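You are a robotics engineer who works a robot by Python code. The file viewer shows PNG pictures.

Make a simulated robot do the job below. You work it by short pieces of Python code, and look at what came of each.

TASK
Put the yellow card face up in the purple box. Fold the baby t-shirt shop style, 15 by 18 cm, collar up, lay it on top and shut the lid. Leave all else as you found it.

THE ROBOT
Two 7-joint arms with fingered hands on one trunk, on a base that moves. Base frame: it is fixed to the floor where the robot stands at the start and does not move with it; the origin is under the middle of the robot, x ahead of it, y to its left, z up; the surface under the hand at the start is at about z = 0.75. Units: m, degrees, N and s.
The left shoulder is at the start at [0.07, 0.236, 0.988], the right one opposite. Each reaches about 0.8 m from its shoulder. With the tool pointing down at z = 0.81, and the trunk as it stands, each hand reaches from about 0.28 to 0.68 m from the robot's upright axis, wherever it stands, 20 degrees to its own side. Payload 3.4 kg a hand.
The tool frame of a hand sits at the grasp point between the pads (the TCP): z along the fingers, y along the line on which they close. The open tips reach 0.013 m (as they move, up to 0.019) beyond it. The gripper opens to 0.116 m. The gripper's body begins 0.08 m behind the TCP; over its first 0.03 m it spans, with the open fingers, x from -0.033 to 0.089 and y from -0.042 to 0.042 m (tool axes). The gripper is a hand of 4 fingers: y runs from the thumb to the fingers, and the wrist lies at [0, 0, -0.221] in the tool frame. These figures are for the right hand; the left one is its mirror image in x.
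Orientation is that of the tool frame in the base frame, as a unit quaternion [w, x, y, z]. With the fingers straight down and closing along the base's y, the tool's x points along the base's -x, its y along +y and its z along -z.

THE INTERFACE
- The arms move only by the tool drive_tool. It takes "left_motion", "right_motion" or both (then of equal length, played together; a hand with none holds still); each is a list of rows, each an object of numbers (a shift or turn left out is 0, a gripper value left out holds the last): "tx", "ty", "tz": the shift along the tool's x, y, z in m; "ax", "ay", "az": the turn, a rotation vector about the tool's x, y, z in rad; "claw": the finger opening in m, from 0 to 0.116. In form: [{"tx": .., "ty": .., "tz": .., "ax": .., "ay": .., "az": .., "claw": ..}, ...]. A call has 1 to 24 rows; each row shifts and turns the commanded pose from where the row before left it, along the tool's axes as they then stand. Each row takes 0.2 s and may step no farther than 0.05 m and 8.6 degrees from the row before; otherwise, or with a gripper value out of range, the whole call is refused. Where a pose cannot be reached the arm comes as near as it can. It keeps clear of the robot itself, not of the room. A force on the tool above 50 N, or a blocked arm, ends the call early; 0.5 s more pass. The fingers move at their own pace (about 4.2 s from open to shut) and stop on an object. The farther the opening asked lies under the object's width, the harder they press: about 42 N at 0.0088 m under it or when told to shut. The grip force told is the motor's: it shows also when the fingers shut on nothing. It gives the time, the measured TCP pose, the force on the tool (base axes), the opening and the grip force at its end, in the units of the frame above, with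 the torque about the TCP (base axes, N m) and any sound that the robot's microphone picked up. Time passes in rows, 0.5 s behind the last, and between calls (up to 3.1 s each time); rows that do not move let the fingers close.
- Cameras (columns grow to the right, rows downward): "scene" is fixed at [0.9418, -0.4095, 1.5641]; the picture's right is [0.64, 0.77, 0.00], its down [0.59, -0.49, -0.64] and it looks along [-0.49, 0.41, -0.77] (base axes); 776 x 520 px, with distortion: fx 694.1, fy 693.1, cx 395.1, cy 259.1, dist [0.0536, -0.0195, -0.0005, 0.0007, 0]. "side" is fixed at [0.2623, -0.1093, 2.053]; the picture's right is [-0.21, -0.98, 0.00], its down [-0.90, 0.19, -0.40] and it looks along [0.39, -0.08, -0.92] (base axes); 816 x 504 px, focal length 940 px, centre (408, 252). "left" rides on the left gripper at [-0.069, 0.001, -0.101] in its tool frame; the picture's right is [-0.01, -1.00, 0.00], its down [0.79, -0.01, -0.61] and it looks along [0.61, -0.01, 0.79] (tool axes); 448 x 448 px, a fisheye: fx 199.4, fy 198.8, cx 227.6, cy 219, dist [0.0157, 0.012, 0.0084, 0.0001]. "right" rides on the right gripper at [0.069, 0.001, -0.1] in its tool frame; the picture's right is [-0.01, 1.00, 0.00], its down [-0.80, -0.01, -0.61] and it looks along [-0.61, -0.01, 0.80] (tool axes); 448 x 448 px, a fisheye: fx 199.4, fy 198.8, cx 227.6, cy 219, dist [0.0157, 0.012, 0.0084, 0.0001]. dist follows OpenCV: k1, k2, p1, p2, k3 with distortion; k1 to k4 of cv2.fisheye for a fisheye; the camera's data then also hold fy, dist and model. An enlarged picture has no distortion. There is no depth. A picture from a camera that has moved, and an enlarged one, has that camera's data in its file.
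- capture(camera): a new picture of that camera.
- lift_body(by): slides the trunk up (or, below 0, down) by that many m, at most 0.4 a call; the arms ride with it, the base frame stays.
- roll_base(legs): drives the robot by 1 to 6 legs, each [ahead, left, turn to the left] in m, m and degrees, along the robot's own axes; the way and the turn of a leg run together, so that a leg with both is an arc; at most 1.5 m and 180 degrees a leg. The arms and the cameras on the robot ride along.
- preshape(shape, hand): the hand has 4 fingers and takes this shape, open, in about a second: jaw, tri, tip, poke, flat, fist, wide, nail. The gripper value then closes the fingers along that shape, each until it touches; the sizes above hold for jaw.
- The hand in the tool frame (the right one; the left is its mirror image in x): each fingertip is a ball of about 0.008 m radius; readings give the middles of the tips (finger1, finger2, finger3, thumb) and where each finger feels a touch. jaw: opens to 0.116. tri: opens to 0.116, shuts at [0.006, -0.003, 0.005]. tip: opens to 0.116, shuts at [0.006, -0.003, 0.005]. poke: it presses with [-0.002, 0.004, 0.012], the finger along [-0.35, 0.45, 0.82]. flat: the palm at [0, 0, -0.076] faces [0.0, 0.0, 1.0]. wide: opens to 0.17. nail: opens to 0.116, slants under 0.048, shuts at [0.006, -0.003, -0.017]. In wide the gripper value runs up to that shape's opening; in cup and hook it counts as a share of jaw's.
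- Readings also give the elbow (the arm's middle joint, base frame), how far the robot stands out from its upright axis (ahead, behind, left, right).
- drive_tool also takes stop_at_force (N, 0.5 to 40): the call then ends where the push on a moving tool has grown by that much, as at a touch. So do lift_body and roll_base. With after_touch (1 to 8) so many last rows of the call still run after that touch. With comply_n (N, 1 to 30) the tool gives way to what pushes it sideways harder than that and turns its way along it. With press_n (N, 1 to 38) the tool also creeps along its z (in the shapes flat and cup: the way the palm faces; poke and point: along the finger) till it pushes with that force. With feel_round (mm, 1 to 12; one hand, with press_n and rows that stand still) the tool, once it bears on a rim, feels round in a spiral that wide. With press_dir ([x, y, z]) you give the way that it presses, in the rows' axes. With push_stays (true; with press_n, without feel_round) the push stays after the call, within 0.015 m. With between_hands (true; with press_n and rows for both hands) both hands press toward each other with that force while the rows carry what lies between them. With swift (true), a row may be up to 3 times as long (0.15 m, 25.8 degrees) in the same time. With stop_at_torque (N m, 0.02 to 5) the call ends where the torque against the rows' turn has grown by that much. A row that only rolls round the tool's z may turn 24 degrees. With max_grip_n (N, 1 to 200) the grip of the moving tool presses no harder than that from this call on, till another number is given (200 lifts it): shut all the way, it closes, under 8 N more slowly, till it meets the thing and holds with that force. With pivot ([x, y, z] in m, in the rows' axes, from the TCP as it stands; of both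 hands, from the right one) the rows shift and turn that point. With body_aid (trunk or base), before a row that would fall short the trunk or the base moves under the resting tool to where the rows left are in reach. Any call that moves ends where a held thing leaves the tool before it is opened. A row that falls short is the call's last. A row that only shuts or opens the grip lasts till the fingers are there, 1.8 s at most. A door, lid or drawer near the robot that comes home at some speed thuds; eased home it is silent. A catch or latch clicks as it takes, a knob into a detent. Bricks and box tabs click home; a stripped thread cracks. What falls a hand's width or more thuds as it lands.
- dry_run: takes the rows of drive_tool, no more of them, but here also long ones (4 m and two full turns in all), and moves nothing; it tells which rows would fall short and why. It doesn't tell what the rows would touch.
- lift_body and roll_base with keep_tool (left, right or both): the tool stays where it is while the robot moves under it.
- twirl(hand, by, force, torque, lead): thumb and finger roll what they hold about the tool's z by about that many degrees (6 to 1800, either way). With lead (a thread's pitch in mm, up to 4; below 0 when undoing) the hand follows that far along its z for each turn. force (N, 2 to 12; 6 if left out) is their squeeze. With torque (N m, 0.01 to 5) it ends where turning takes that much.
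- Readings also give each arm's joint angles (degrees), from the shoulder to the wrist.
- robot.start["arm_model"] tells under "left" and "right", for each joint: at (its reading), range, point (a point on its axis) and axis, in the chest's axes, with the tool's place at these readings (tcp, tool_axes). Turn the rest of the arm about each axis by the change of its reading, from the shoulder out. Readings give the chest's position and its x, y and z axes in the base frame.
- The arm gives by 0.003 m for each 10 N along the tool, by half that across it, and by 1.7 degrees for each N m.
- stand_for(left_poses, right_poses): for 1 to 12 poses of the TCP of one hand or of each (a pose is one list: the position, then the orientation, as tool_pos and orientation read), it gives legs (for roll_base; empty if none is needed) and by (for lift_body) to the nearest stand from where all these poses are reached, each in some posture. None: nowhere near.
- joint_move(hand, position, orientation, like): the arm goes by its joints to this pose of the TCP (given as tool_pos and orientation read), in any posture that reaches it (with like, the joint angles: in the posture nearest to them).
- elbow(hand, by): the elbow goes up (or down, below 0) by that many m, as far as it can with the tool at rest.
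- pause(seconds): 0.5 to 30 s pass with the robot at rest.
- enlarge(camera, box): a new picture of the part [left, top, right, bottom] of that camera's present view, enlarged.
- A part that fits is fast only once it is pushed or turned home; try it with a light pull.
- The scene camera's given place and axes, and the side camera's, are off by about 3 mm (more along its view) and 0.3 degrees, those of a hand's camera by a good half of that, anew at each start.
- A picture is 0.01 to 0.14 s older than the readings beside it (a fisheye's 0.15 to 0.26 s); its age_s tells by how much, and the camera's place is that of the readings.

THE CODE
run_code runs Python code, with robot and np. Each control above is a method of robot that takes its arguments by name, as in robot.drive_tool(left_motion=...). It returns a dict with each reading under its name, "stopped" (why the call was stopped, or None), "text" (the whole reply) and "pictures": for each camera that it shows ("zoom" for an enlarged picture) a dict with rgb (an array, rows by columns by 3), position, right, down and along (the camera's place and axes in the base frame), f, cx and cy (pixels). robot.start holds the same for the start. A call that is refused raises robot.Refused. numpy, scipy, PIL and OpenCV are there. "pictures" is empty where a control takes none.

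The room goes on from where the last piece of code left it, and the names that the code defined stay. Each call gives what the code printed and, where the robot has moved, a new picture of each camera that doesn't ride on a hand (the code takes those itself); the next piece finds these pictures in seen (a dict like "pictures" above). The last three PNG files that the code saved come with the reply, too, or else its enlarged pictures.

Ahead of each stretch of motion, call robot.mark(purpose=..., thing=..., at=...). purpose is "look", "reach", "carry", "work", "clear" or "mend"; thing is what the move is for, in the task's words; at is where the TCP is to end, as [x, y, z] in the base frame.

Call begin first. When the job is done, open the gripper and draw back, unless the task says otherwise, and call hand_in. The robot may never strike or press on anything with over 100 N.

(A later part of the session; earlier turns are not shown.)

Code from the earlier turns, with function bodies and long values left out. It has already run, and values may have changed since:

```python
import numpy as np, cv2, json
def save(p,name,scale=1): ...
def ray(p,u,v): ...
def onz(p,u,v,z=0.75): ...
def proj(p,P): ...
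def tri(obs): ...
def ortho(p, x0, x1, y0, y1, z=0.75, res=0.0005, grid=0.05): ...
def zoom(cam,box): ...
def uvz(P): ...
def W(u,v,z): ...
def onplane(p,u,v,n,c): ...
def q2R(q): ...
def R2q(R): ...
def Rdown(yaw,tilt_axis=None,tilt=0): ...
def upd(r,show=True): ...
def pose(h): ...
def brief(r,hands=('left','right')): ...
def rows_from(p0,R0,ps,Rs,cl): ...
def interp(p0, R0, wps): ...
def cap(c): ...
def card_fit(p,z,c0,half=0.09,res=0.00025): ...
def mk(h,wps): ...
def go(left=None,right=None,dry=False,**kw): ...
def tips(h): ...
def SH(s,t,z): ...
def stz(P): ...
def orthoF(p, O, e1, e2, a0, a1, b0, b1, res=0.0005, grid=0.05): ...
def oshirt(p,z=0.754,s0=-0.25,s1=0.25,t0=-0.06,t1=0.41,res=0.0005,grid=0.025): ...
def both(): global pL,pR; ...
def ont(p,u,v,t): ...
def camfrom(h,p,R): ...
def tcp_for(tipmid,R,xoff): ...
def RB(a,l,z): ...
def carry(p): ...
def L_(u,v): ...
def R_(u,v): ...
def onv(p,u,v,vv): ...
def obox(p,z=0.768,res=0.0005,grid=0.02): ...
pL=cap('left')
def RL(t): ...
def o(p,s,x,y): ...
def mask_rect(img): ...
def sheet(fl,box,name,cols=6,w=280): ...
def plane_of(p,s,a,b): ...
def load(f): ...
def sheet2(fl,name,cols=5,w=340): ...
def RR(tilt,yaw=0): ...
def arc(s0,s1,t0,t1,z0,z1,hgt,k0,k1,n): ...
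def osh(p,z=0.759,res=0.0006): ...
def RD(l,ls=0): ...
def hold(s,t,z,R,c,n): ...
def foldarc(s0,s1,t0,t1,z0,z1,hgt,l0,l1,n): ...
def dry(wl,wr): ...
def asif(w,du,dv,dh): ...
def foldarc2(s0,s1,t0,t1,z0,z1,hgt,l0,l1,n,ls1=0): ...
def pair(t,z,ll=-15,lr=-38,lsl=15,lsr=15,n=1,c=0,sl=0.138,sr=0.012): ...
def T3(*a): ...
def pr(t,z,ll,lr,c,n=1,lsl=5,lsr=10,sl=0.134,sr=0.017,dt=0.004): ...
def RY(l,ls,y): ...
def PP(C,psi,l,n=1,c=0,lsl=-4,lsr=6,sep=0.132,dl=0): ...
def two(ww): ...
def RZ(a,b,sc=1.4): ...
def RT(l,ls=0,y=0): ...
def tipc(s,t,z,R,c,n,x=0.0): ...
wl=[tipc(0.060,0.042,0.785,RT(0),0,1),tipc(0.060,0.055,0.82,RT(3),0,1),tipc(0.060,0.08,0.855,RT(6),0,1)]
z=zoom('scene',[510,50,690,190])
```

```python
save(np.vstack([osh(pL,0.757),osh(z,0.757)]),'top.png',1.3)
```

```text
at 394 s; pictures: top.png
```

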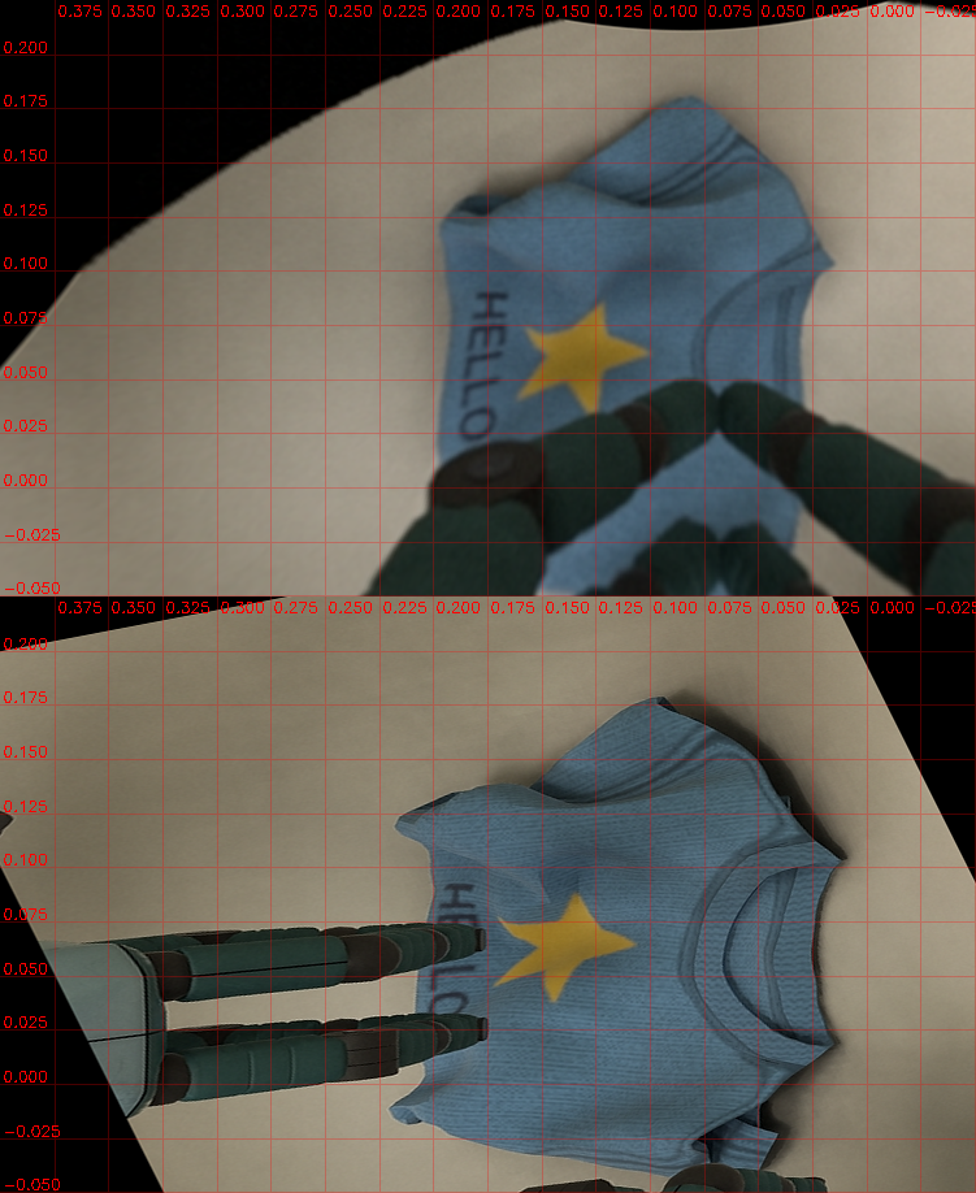

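```python
CMD={}
robot.mark(purpose='mend',thing='baby t-shirt (pinch the collar)',at=[float(x) for x in tipc(0.060,0.052,0.76,RT(0),0,1)[0]])
r=go(left=[tipc(0.060,0.052,0.80,RT(0),0.022,3),tipc(0.060,0.052,0.778,RT(0),0.022,2)])
r=go(left=[tipc(0.060,0.052,0.755,RT(0),0.022,3)],stop_at_force=6)
print([stz(W(*t)) for t in tips('left')])
rows=[{'claw':0.022}]*2+[{'claw':c} for c in(0.018,0.014,0.010,0.005,0.0,0.0,0.0)]
r=brief(robot.drive_tool(left_motion=rows,press_n=7,max_grip_n=20),['left']); CMD={}
print([stz(W(*t)) for t in tips('left')])
```

```text
t 395.4 stopped None | clock: 395.4
  left p [0.4394, 0.4343, 0.7831] uvz [0.5172 0.338  0.7831] F [-0.3, 0.6, -0.2] w 0.023 g 0.0 q [78.7, 3.1, -100.4, 73.3, -98.1, 76.3, -17.5] elb [0.3445 0.58   1.081 ]
   left joints allow a turn about the tool's z of: [150.0, -190.0]
t 397.1 stopped stopped in row 3 (left hand): the force on the tool changed by as much as was asked; the commanded pose now lies on the row's line, as far along as the tool got | clock: 397.1
  left p [0.4394, 0.4353, 0.7675] uvz [0.5174 0.339  0.7675] F [-0.1, 0.4, 2.6] w 0.023 g 0.1 q [77.1, 2.4, -101.3, 71.5, -99.0, 74.9, -18.2] elb [0.3428 0.5762 1.0739]
   left joints allow a turn about the tool's z of: [150.0, -190.0]
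   stopped in row 3 (left hand): the force on the tool changed by as much as was asked; the commanded pose now lies on the row's line, as far along as the tool got
[array([0.0787, 0.0725, 0.7629]), array([0.0409, 0.0717, 0.7636]), array([0.0409, 0.0337, 0.7619]), array([0.0792, 0.034 , 0.7637])]
t 400.0 stopped None | clock: 400.0
  left p [0.4396, 0.435, 0.7644] uvz [0.5175 0.3386 0.7644] F [0.1, 1.1, 7.2] w 0.0108 g 20.2 q [76.8, 2.2, -101.5, 70.9, -99.2, 74.5, -18.4] elb [0.3426 0.5753 1.072 ]
   left joints allow a turn about the tool's z of: [150.0, -190.0]
[array([0.079 , 0.0581, 0.7623]), array([0.0409, 0.0593, 0.7625]), array([0.04  , 0.0442, 0.7608]), array([0.0788, 0.0421, 0.7629])]
at 400 s; pictures: scene, side
```

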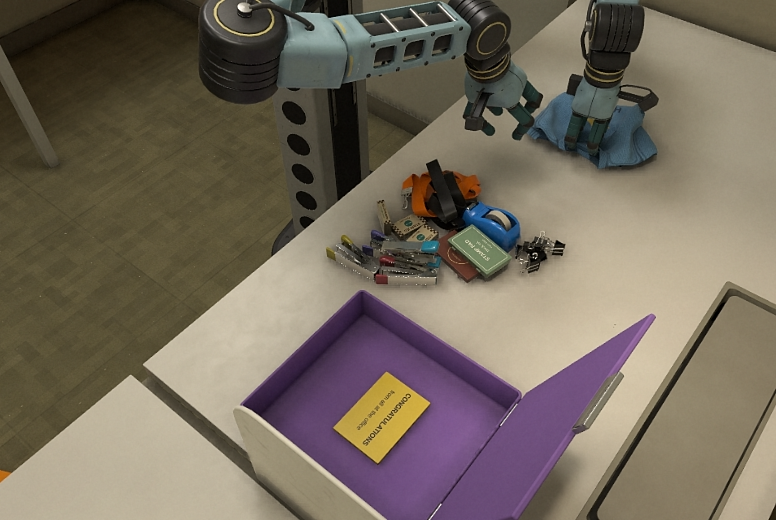

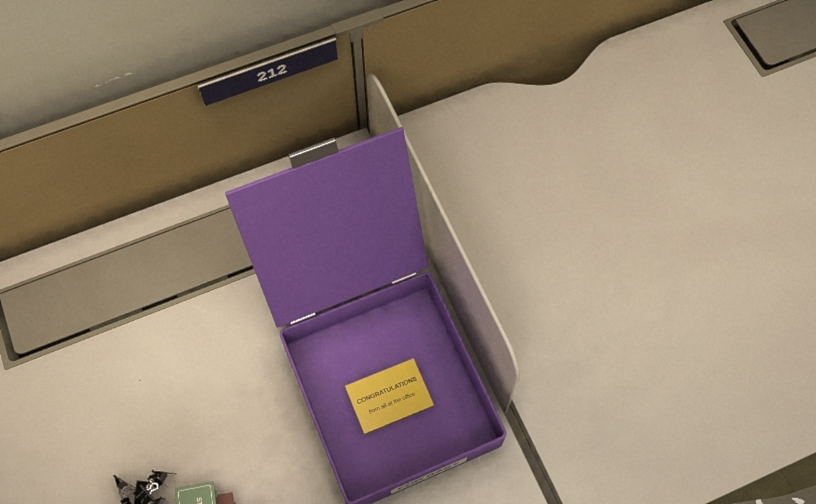

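```python
zl=zoom('left',[150,130,310,270]); save(zl,'zl.png',1.6); z=zoom('scene',[520,75,670,180]); save(z,'z.png',1.3)
```

```text
at 400 s; pictures: zl.png, z.png
```

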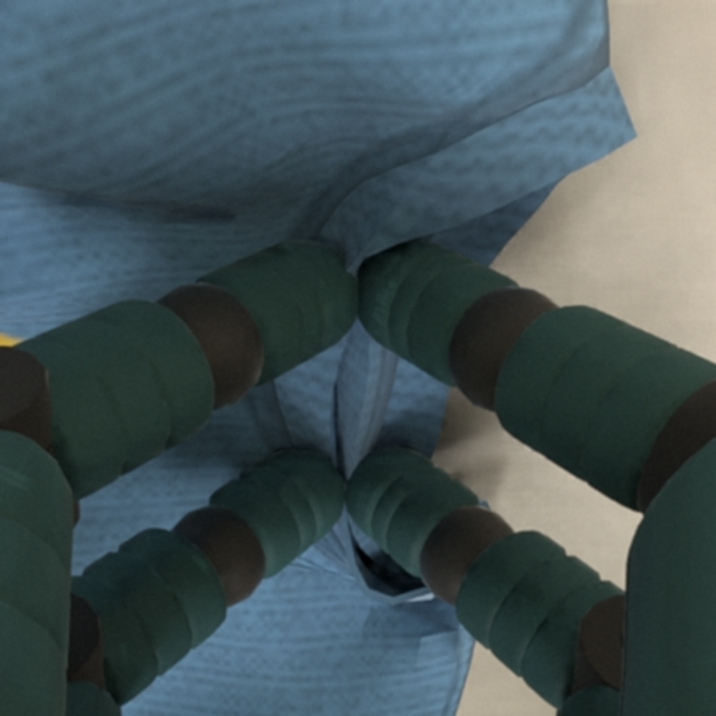

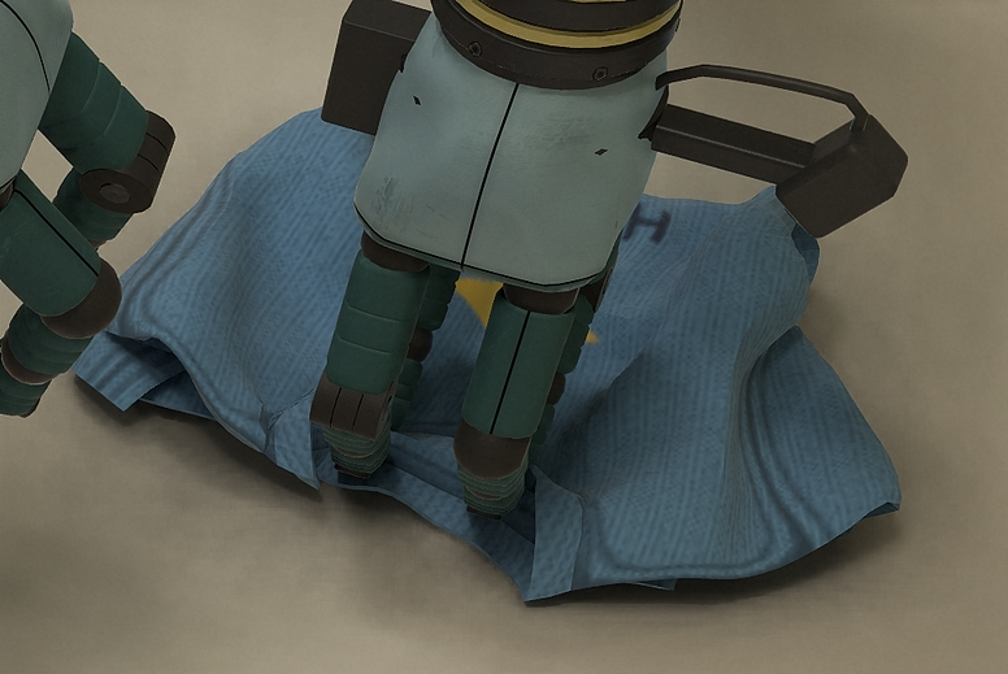

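```python
wl=[tipc(0.060,0.052,0.772,RT(0),0,1),tipc(0.060,0.055,0.795,RT(1),0,1),tipc(0.060,0.063,0.82,RT(3),0,1)]
robot.mark(purpose='mend',thing='baby t-shirt (open the top half)',at=[float(x) for x in tipc(0.06,0.345,0.775,RT(25),0,1)[0]])
r=go(left=wl)
```

```text
t 401.3 stopped None | clock: 401.3
  left p [0.4356, 0.445, 0.8231] uvz [0.5156 0.3492 0.8231] F [-0.1, 0.0, -1.3] w 0.0104 g 19.6 q [81.9, 9.4, -97.0, 81.3, -95.9, 77.5, -16.9] elb [0.3415 0.6102 1.098 ]
   left joints allow a turn about the tool's z of: [150.0, -190.0]
at 401 s; pictures: scene, side
```

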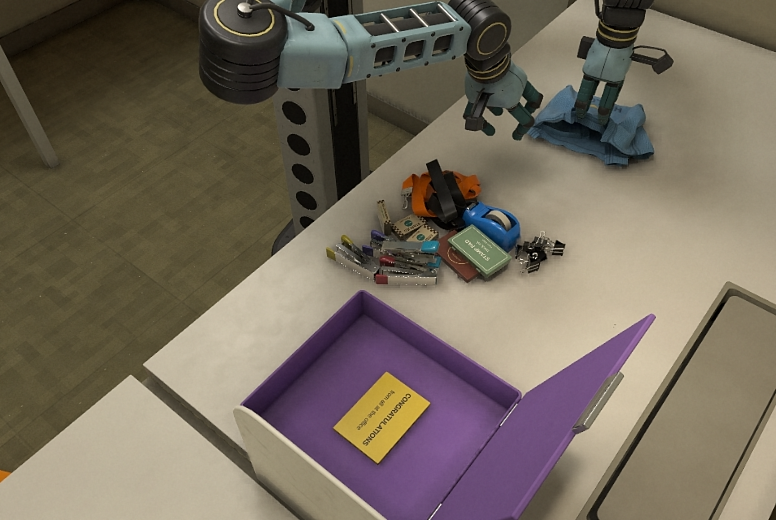

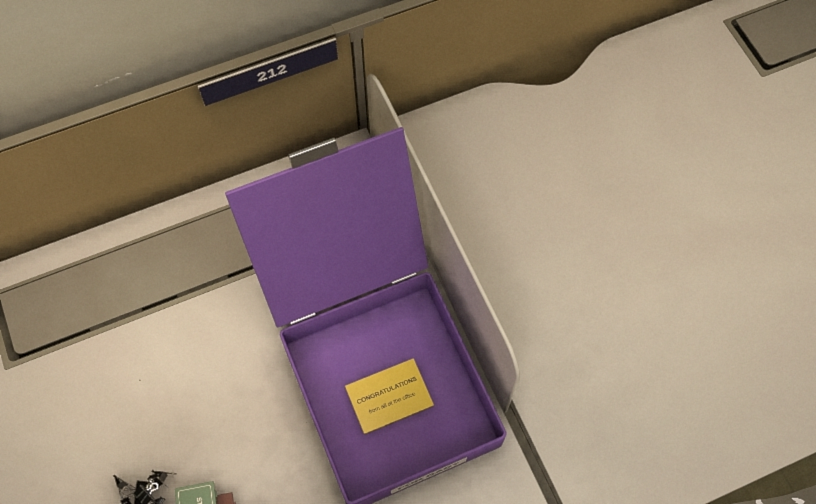

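```python
both(); z=zoom('scene',[510,50,690,190]); save(z,'z.png',1.4)
```

```text
at 402 s; pictures: lr.png, z.png
```

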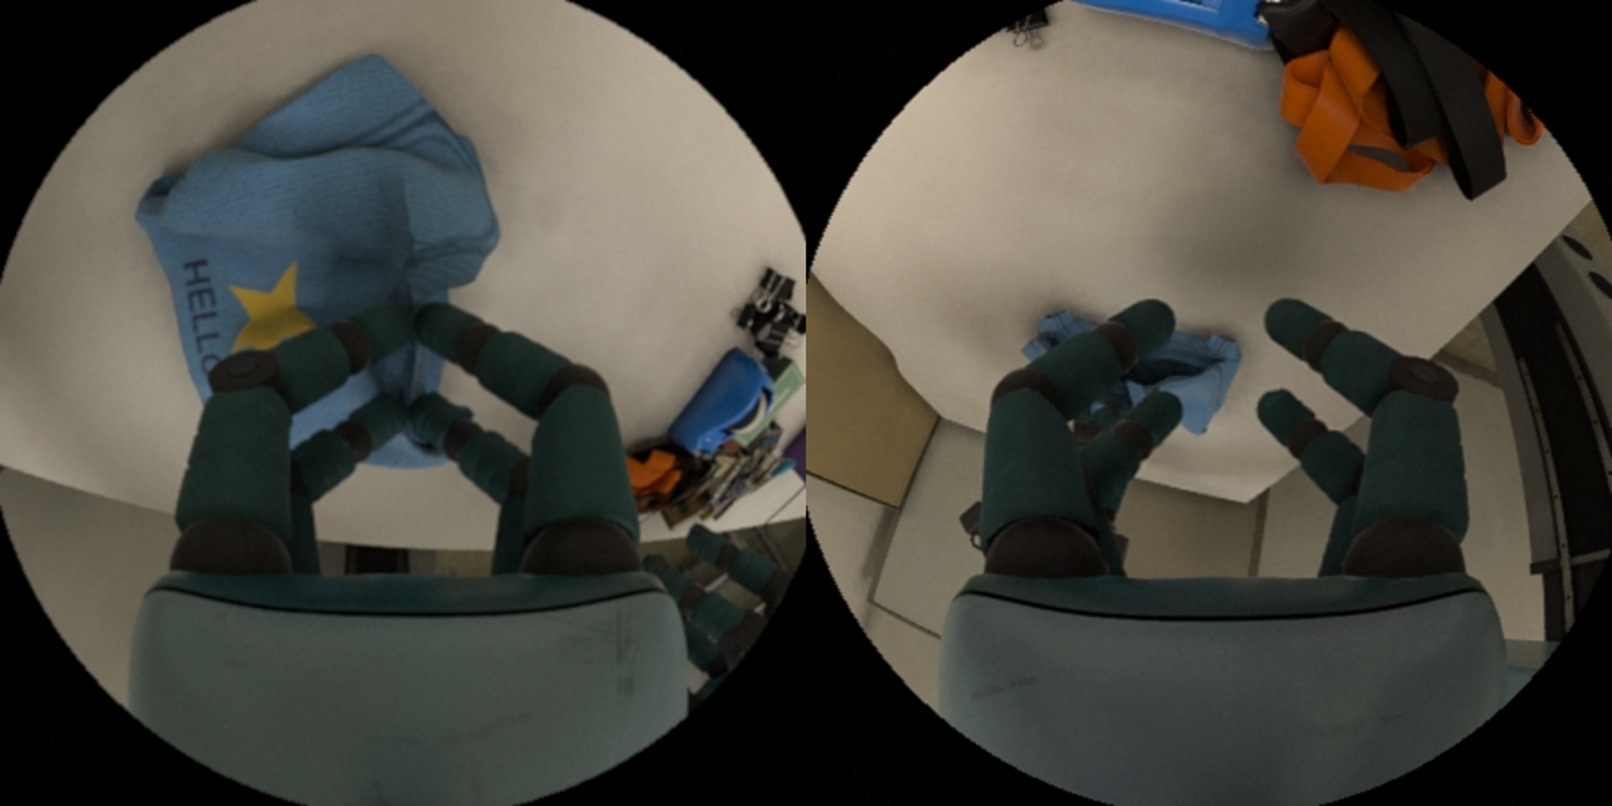

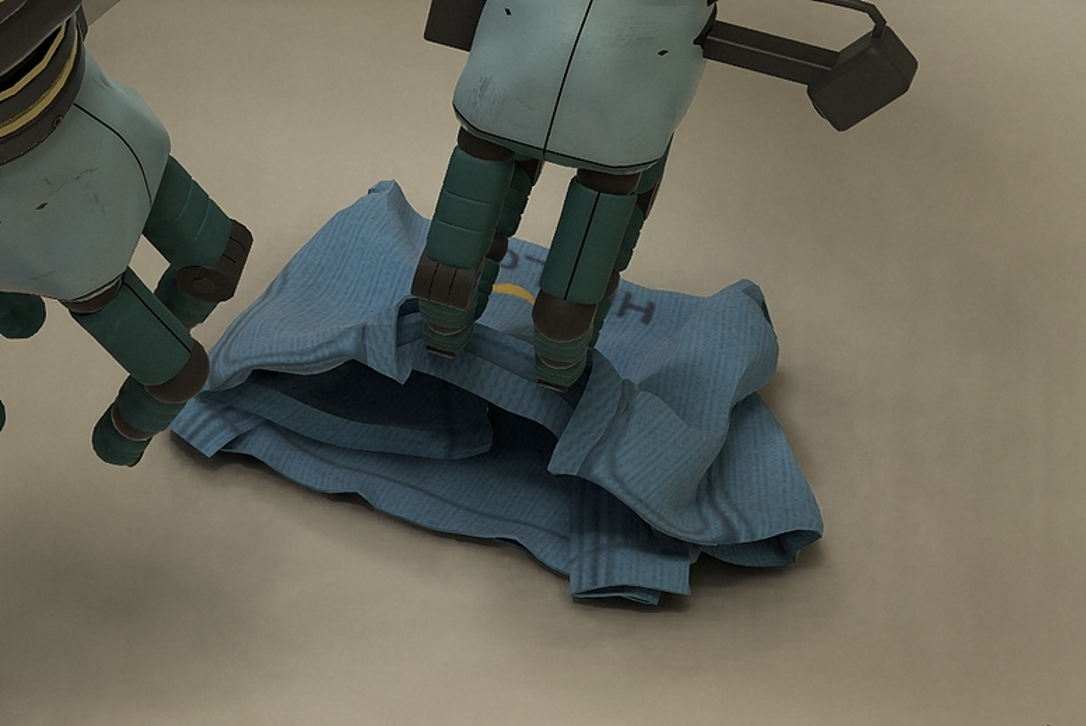

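```python
pts=[(0.085,0.850,4),(0.125,0.875,6),(0.165,0.886,8),(0.205,0.886,9),(0.245,0.872,10)]
wl=[tipc(0.060,t,z,RT(l),0,1) for t,z,l in pts]
print(dry(wl+[tipc(0.060,0.29,0.84,RT(12),0,2),tipc(0.060,0.34,0.775,RT(15),0,2)],None))
r=go(left=wl)
```

```text
every row is in reach
t 403.2 stopped None | clock: 403.2
  left p [0.363, 0.6136, 0.874] uvz [0.478  0.5289 0.874 ] F [-0.4, -0.5, -1.1] w 0.0104 g 20.0 q [83.7, 49.1, -90.7, 106.2, -89.8, 77.4, -33.3] elb [0.2359 0.7633 1.118 ]
   left joints allow a turn about the tool's z of: [130.0, -200.0]
at 403 s; pictures: scene, side
```

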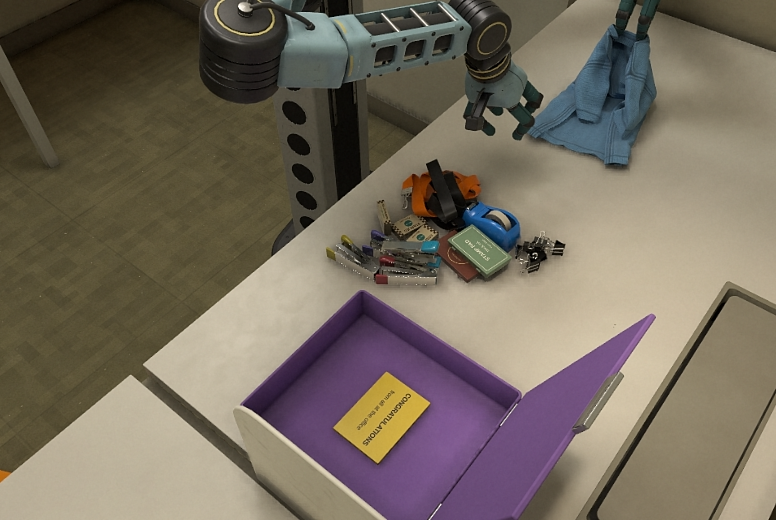

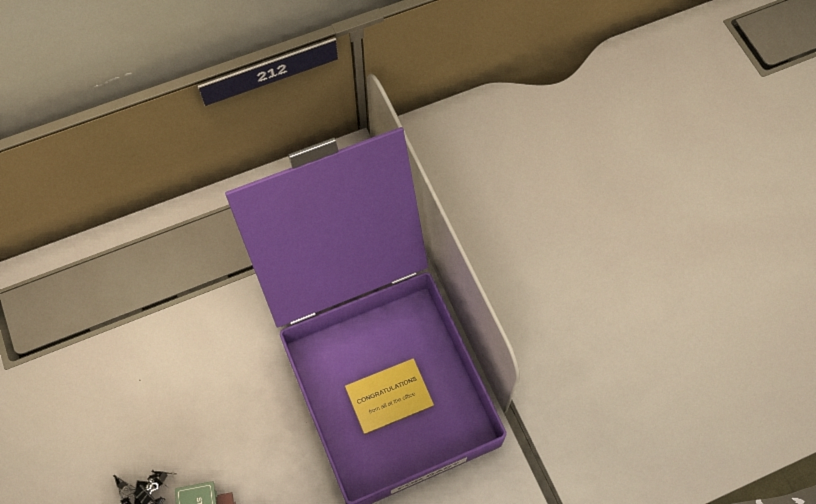

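```python
both(); z=zoom('scene',[510,10,730,190]); save(z,'z.png',1.4)
```

```text
at 405 s; pictures: lr.png, z.png
```

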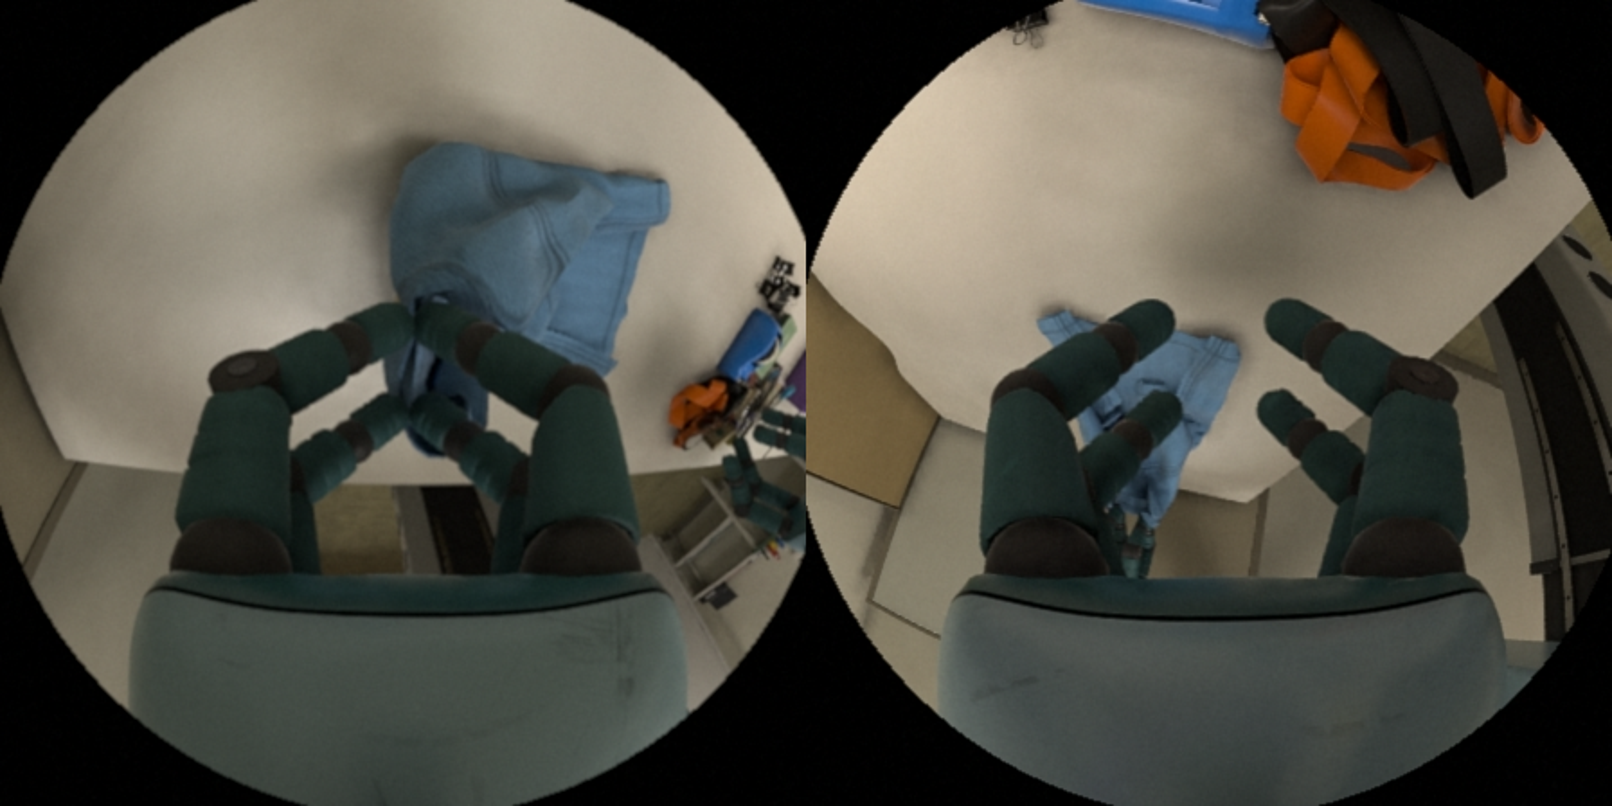

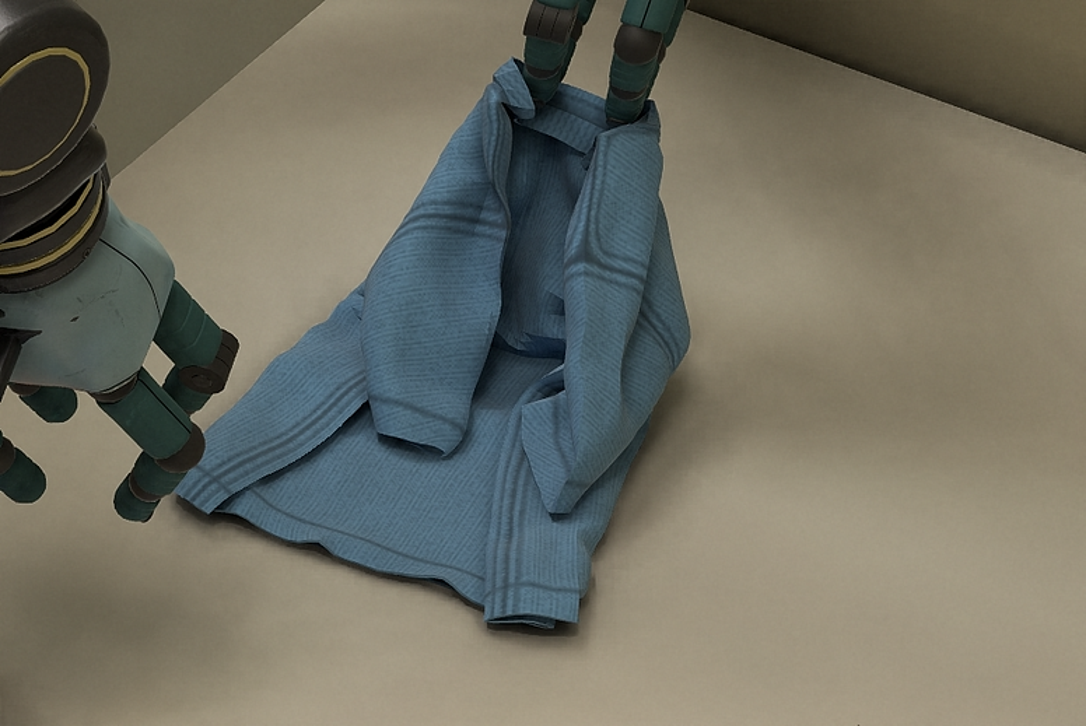

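```python
pts=[(0.275,0.852,11),(0.300,0.826,12),(0.320,0.798,13),(0.335,0.775,14)]
wl=[tipc(0.060,t,z,RT(l),0,1) for t,z,l in pts]
r=go(left=wl,stop_at_force=15) if False else go(left=wl)
```

```text
t 407.9 stopped None | clock: 407.9
  left p [0.3266, 0.6967, 0.7767] uvz [0.4589 0.6176 0.7767] F [-0.9, 0.2, -0.9] w 0.0104 g 19.4 q [73.4, 60.2, -95.5, 99.5, -90.2, 62.9, -52.9] elb [0.1838 0.7882 1.092 ]
   left joints allow a turn about the tool's z of: [120.0, -220.0]
at 408 s; pictures: scene, side
```

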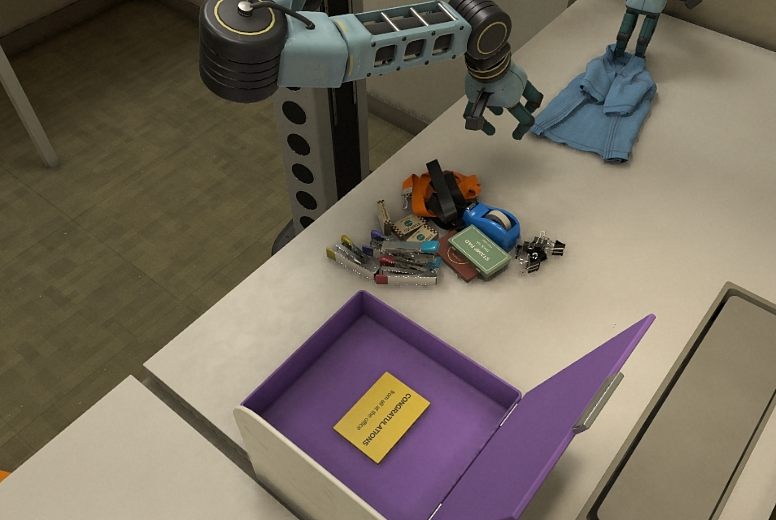

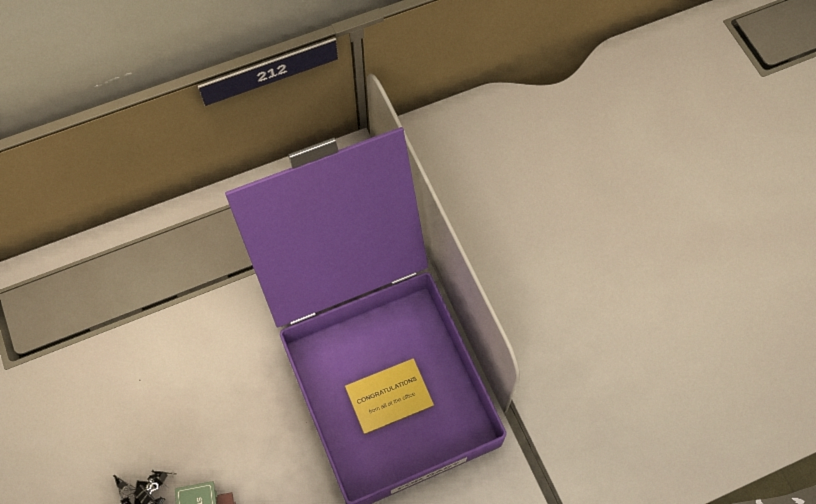

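```python
both(); z=zoom('scene',[510,20,730,190]); save(z,'z.png',1.4)
save(np.vstack([osh(pL,0.76),osh(z,0.76)]),'top.png',1.3)
```

```text
at 408 s; pictures: lr.png, z.png, top.png
```

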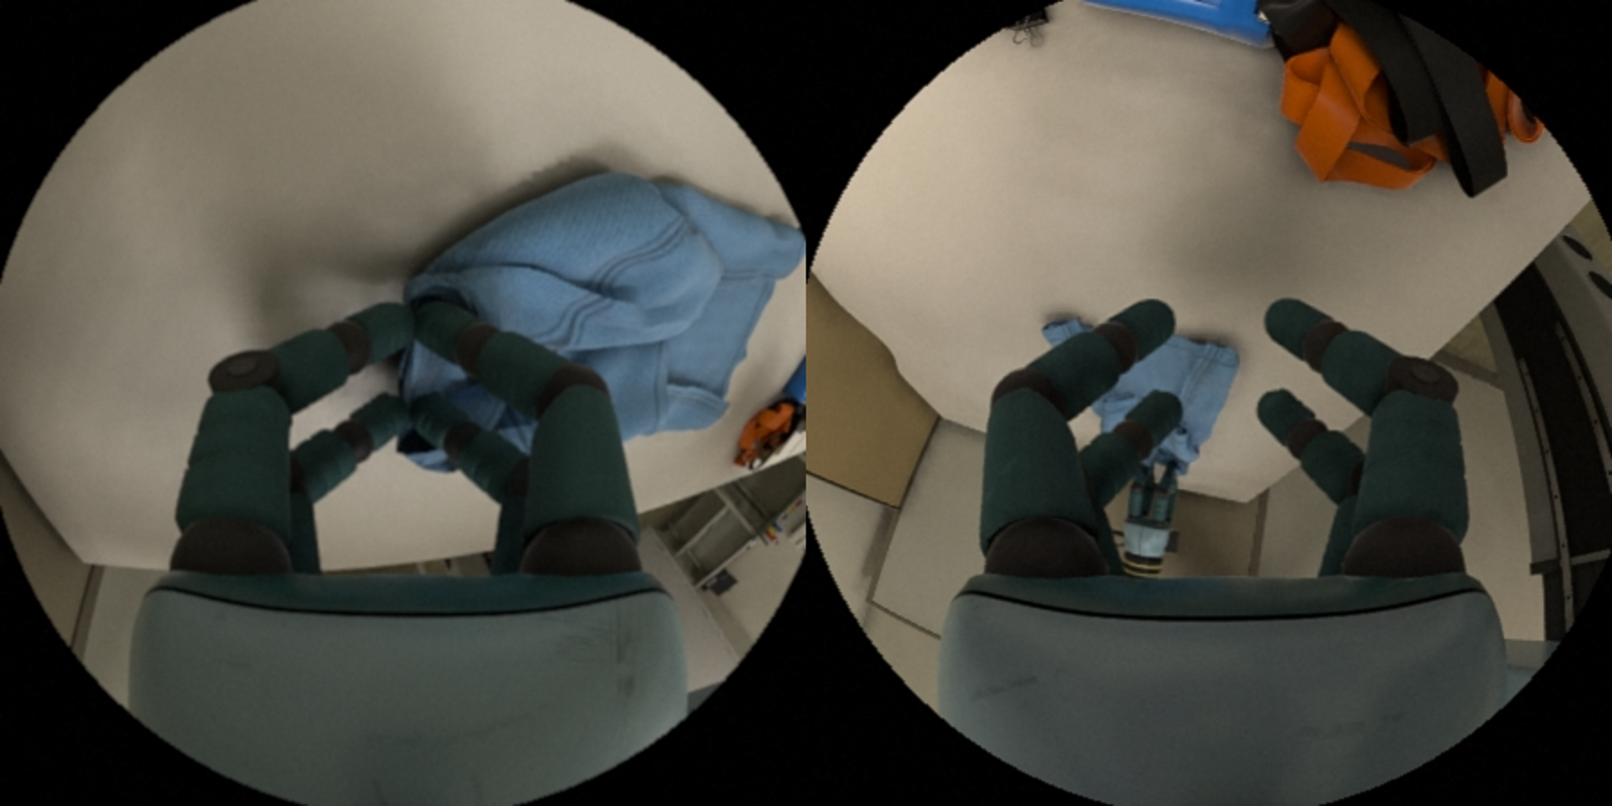

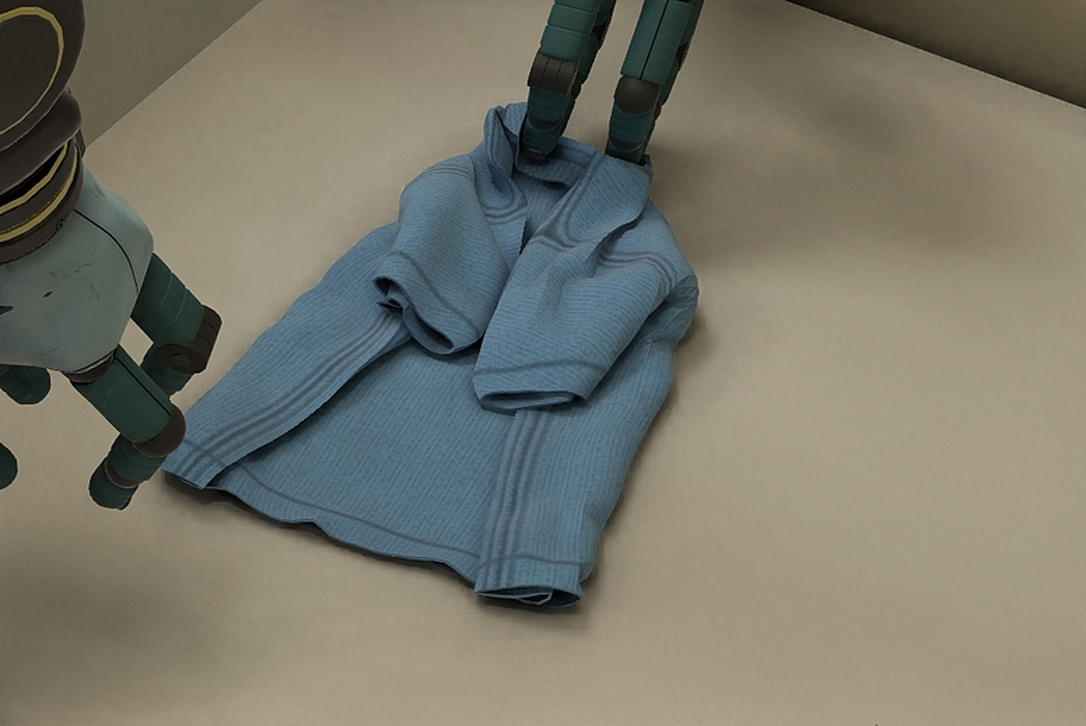

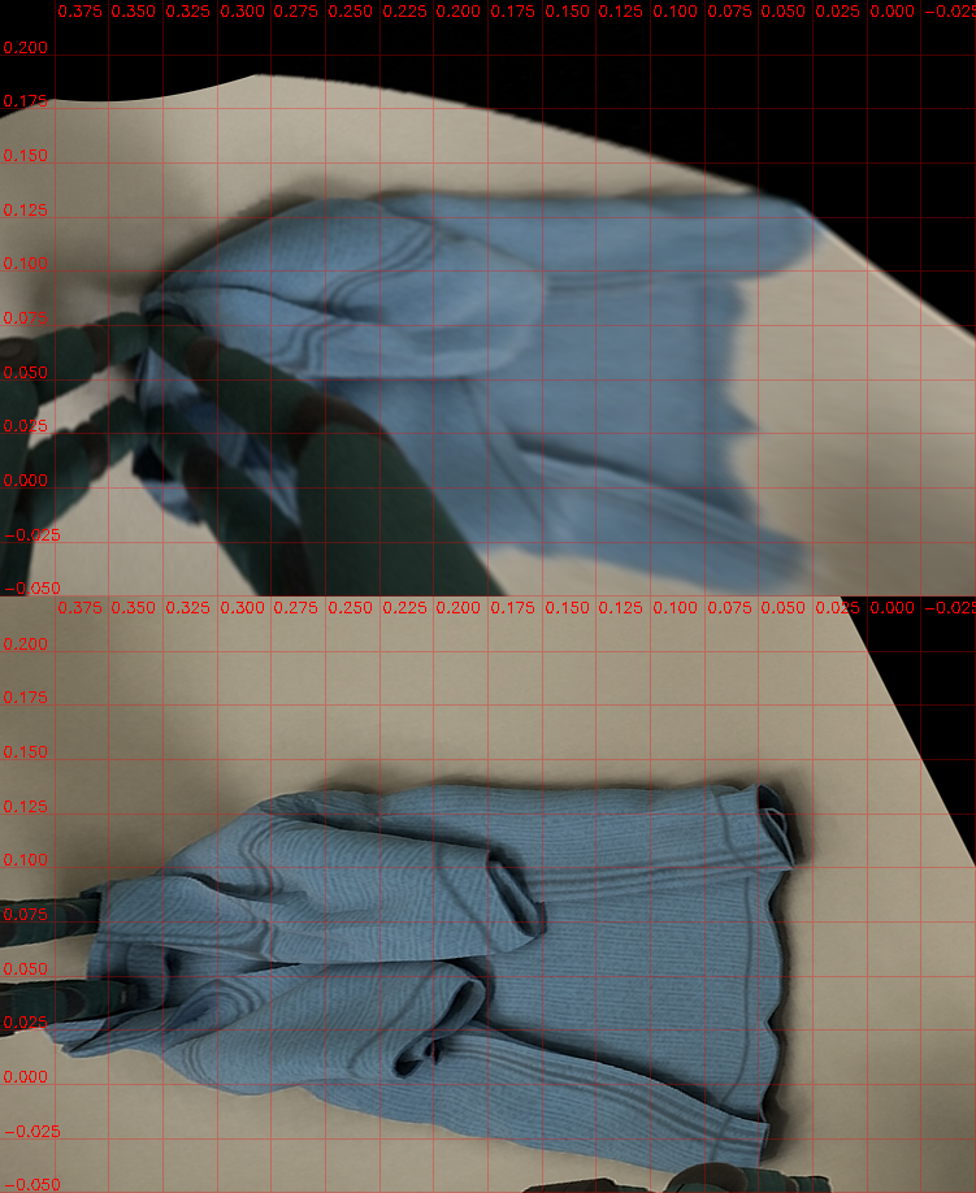

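```python
CMD={}
wr=[hold(0.02,-0.01,0.84,RD(-24,6),0.008,3),hold(0.050,0.062,0.795,RD(-25,0),0.0,3),hold(0.050,0.066,0.775,RD(-25,0),0.0,2)]
d=dry(None,wr+[hold(0.050,0.066,0.755,RD(-25,0),0.0,2)]); print(d)
if d.startswith('every'):
    robot.mark(purpose='mend',thing='baby t-shirt (steady the hem)',at=[float(x) for x in hold(0.05,0.066,0.76,RD(-25,0),0,1)[0]])
    r=go(right=wr)
    print([stz(W(*t)) for t in tips('right')])
```

```text
every row is in reach
t 410.9 stopped None | clock: 410.9
  right p [0.4196, 0.4577, 0.7881] uvz [0.5024 0.3649 0.7881] F [-0.1, 1.6, 1.2] w 0.0 g 3.1 q [71.4, 35.3, -94.0, 98.0, -95.1, 55.4, 60.1] elb [ 0.4257 -0.0091  1.062 ]
   right joints allow a turn about the tool's z of: [110.0, -230.0]
[array([0.044, 0.066, 0.775]), array([0.0435, 0.1006, 0.7907]), array([0.0563, 0.1009, 0.7917]), array([0.0567, 0.0663, 0.7757])]
at 411 s; pictures: scene, side
```

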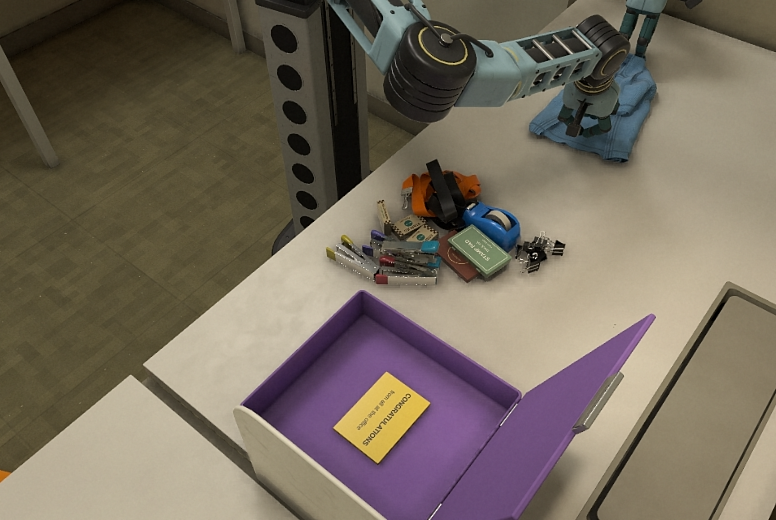

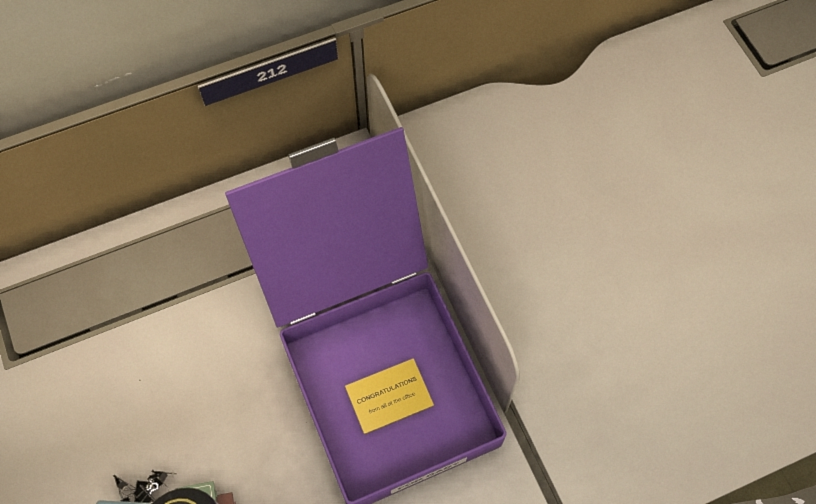

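```python
r=go(right=[hold(0.050,0.066,0.754,RD(-25,0),0.0,3)],stop_at_force=6)
print([stz(W(*t)) for t in tips('right')])
robot.mark(purpose='mend',thing='baby t-shirt (let go of the collar)',at=[float(x) for x in pose('left')[0]])
r=go(left=[tipc(0.060,0.335,0.774,RT(14),0.016,1),tipc(0.060,0.335,0.774,RT(14),0.016,2)])
```

```text
t 412.5 stopped stopped in row 3 (right hand): the force on the tool changed by as much as was asked; the commanded pose now lies on the row's line, as far along as the tool got | clock: 412.5
  right p [0.4195, 0.4574, 0.7729] uvz [0.5023 0.3646 0.7729] F [0.2, 1.2, 1.7] w 0.0 g 16.1 q [69.9, 34.6, -94.5, 96.4, -96.0, 54.1, 59.2] elb [ 0.4242 -0.0067  1.055 ]
   right joints allow a turn about the tool's z of: [110.0, -230.0]
   stopped in row 3 (right hand): the force on the tool changed by as much as was asked; the commanded pose now lies on the row's line, as far along as the tool got
[array([0.045 , 0.0652, 0.7615]), array([0.0443, 0.0994, 0.7771]), array([0.0552, 0.0995, 0.7776]), array([0.0558, 0.0659, 0.7616])]
t 414.4 stopped None | clock: 414.4
  left p [0.3267, 0.6939, 0.7785] uvz [0.4585 0.6148 0.7785] F [-0.6, -0.1, -1.2] w 0.0173 g 0.0 q [73.5, 60.2, -95.2, 100.3, -90.6, 63.3, -52.0] elb [0.1828 0.7884 1.092 ]
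   left joints allow a turn about the tool's z of: [120.0, -220.0]
at 414 s; pictures: scene, side
```

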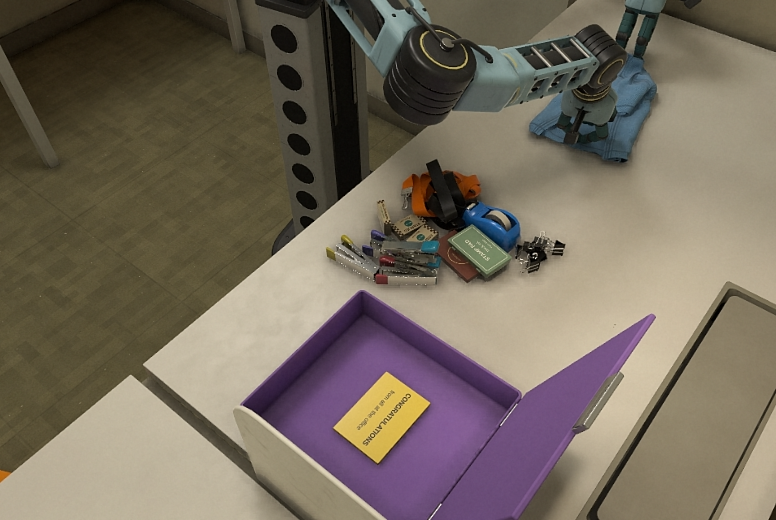

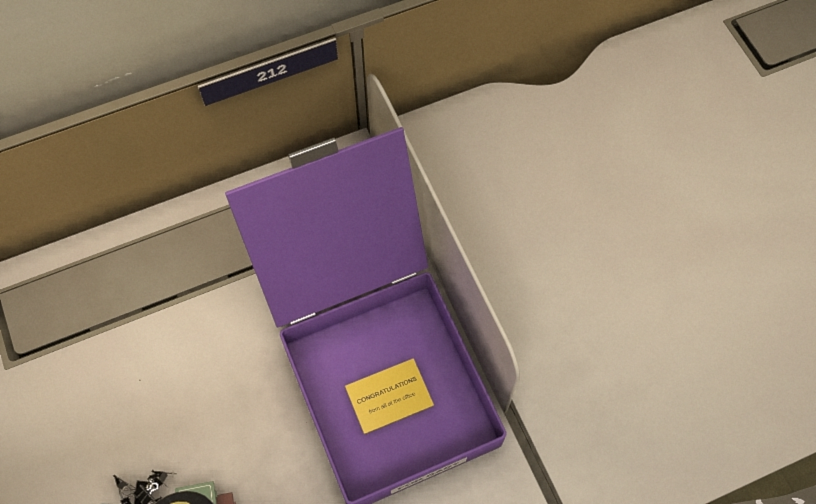

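```python
both(); z=zoom('scene',[570,20,690,110]); save(z,'z.png',1.2)
print([stz(W(*t)) for t in tips('left')])
```

```text
[array([0.0787, 0.3497, 0.7701]), array([0.0409, 0.3494, 0.7704]), array([0.0395, 0.3188, 0.7783]), array([0.0781, 0.3182, 0.7778])]
at 414 s; pictures: lr.png, z.png
```

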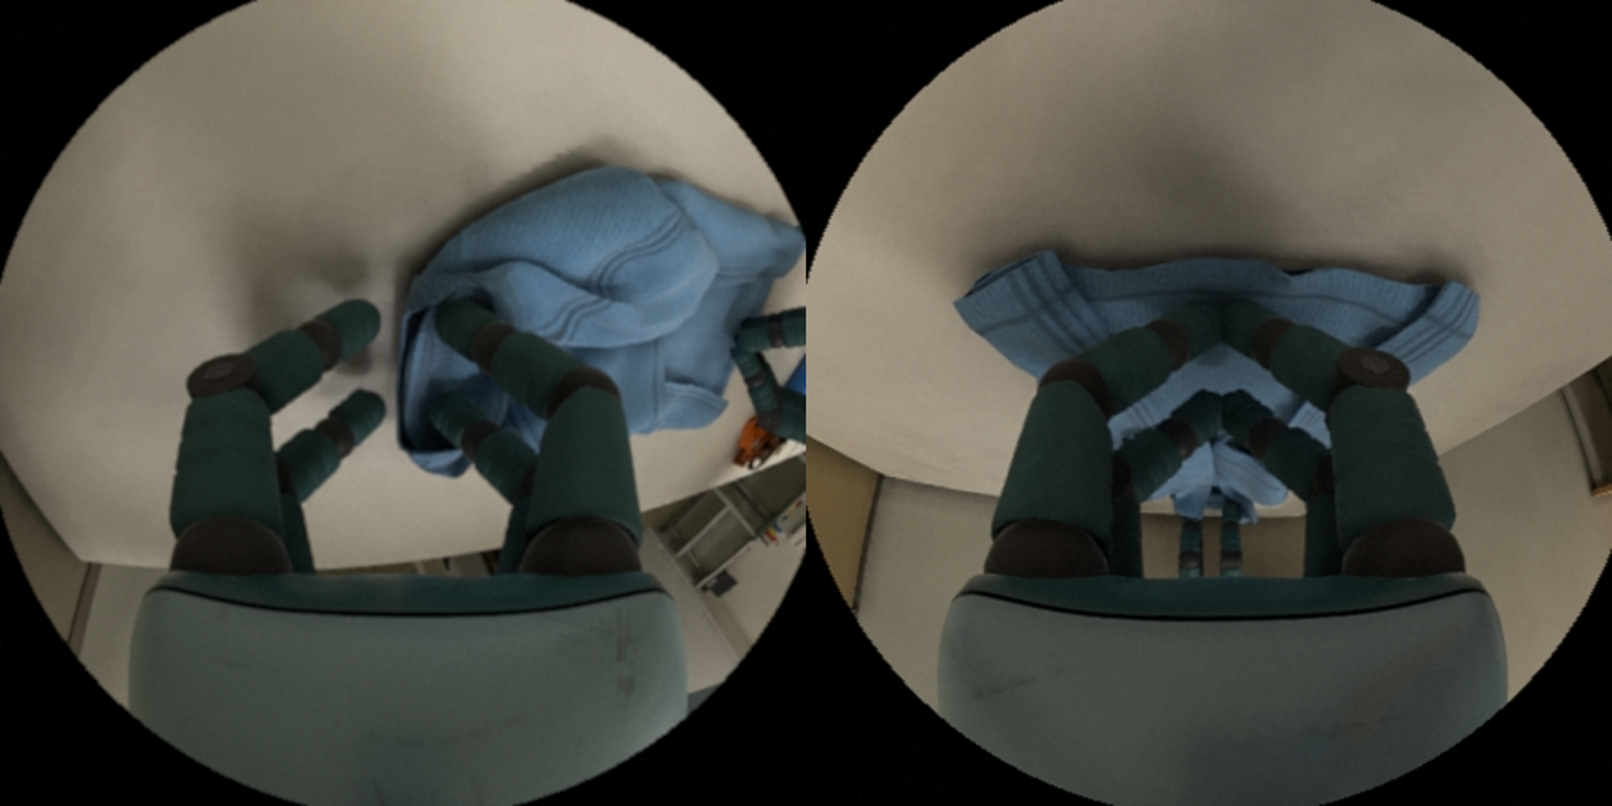

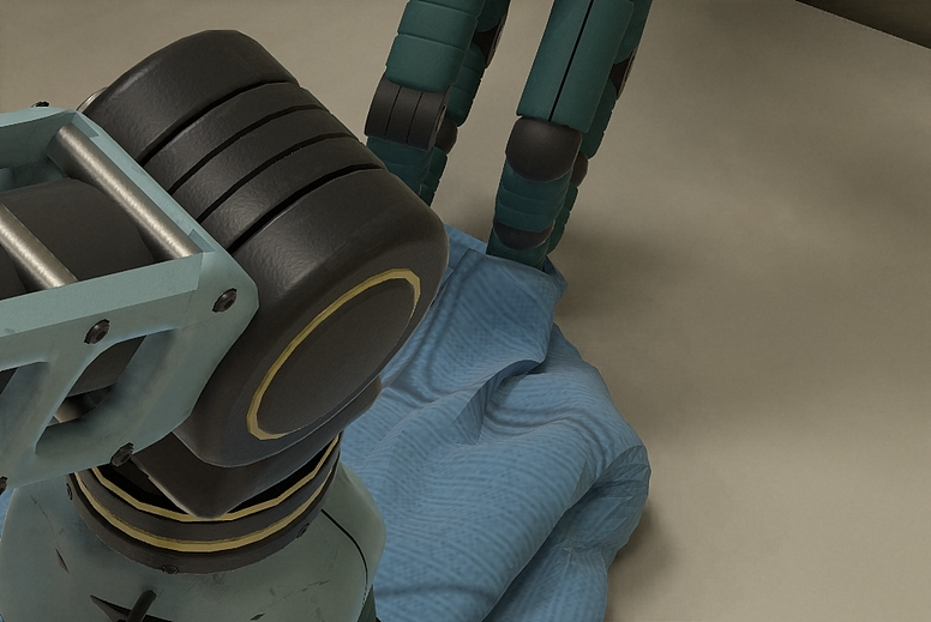

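```python
robot.mark(purpose='mend',thing='baby t-shirt (stroke the collar flat)',at=[float(x) for x in tipc(0.06,0.39,0.78,RT(0),0,1)[0]])
wl=[tipc(0.060,0.343,0.769,RT(8),0.016,1),tipc(0.060,0.365,0.766,RT(2),0.016,2),tipc(0.060,0.388,0.766,RT(0),0.016,2),tipc(0.060,0.395,0.785,RT(-2),0.016,1),tipc(0.062,0.375,0.82,RT(0),0.02,1)]
r=go(left=wl)
```

```text
t 416.4 stopped None | clock: 416.4
  left p [0.3133, 0.7307, 0.8251] uvz [0.4527 0.6536 0.8251] F [-0.5, 0.4, -0.5] w 0.0209 g 0.0 q [80.7, 60.8, -95.1, 104.7, -98.2, 78.3, -44.9] elb [0.1852 0.7898 1.112 ]
   left joints allow a turn about the tool's z of: [120.0, -210.0]
at 416 s; pictures: scene, side
```

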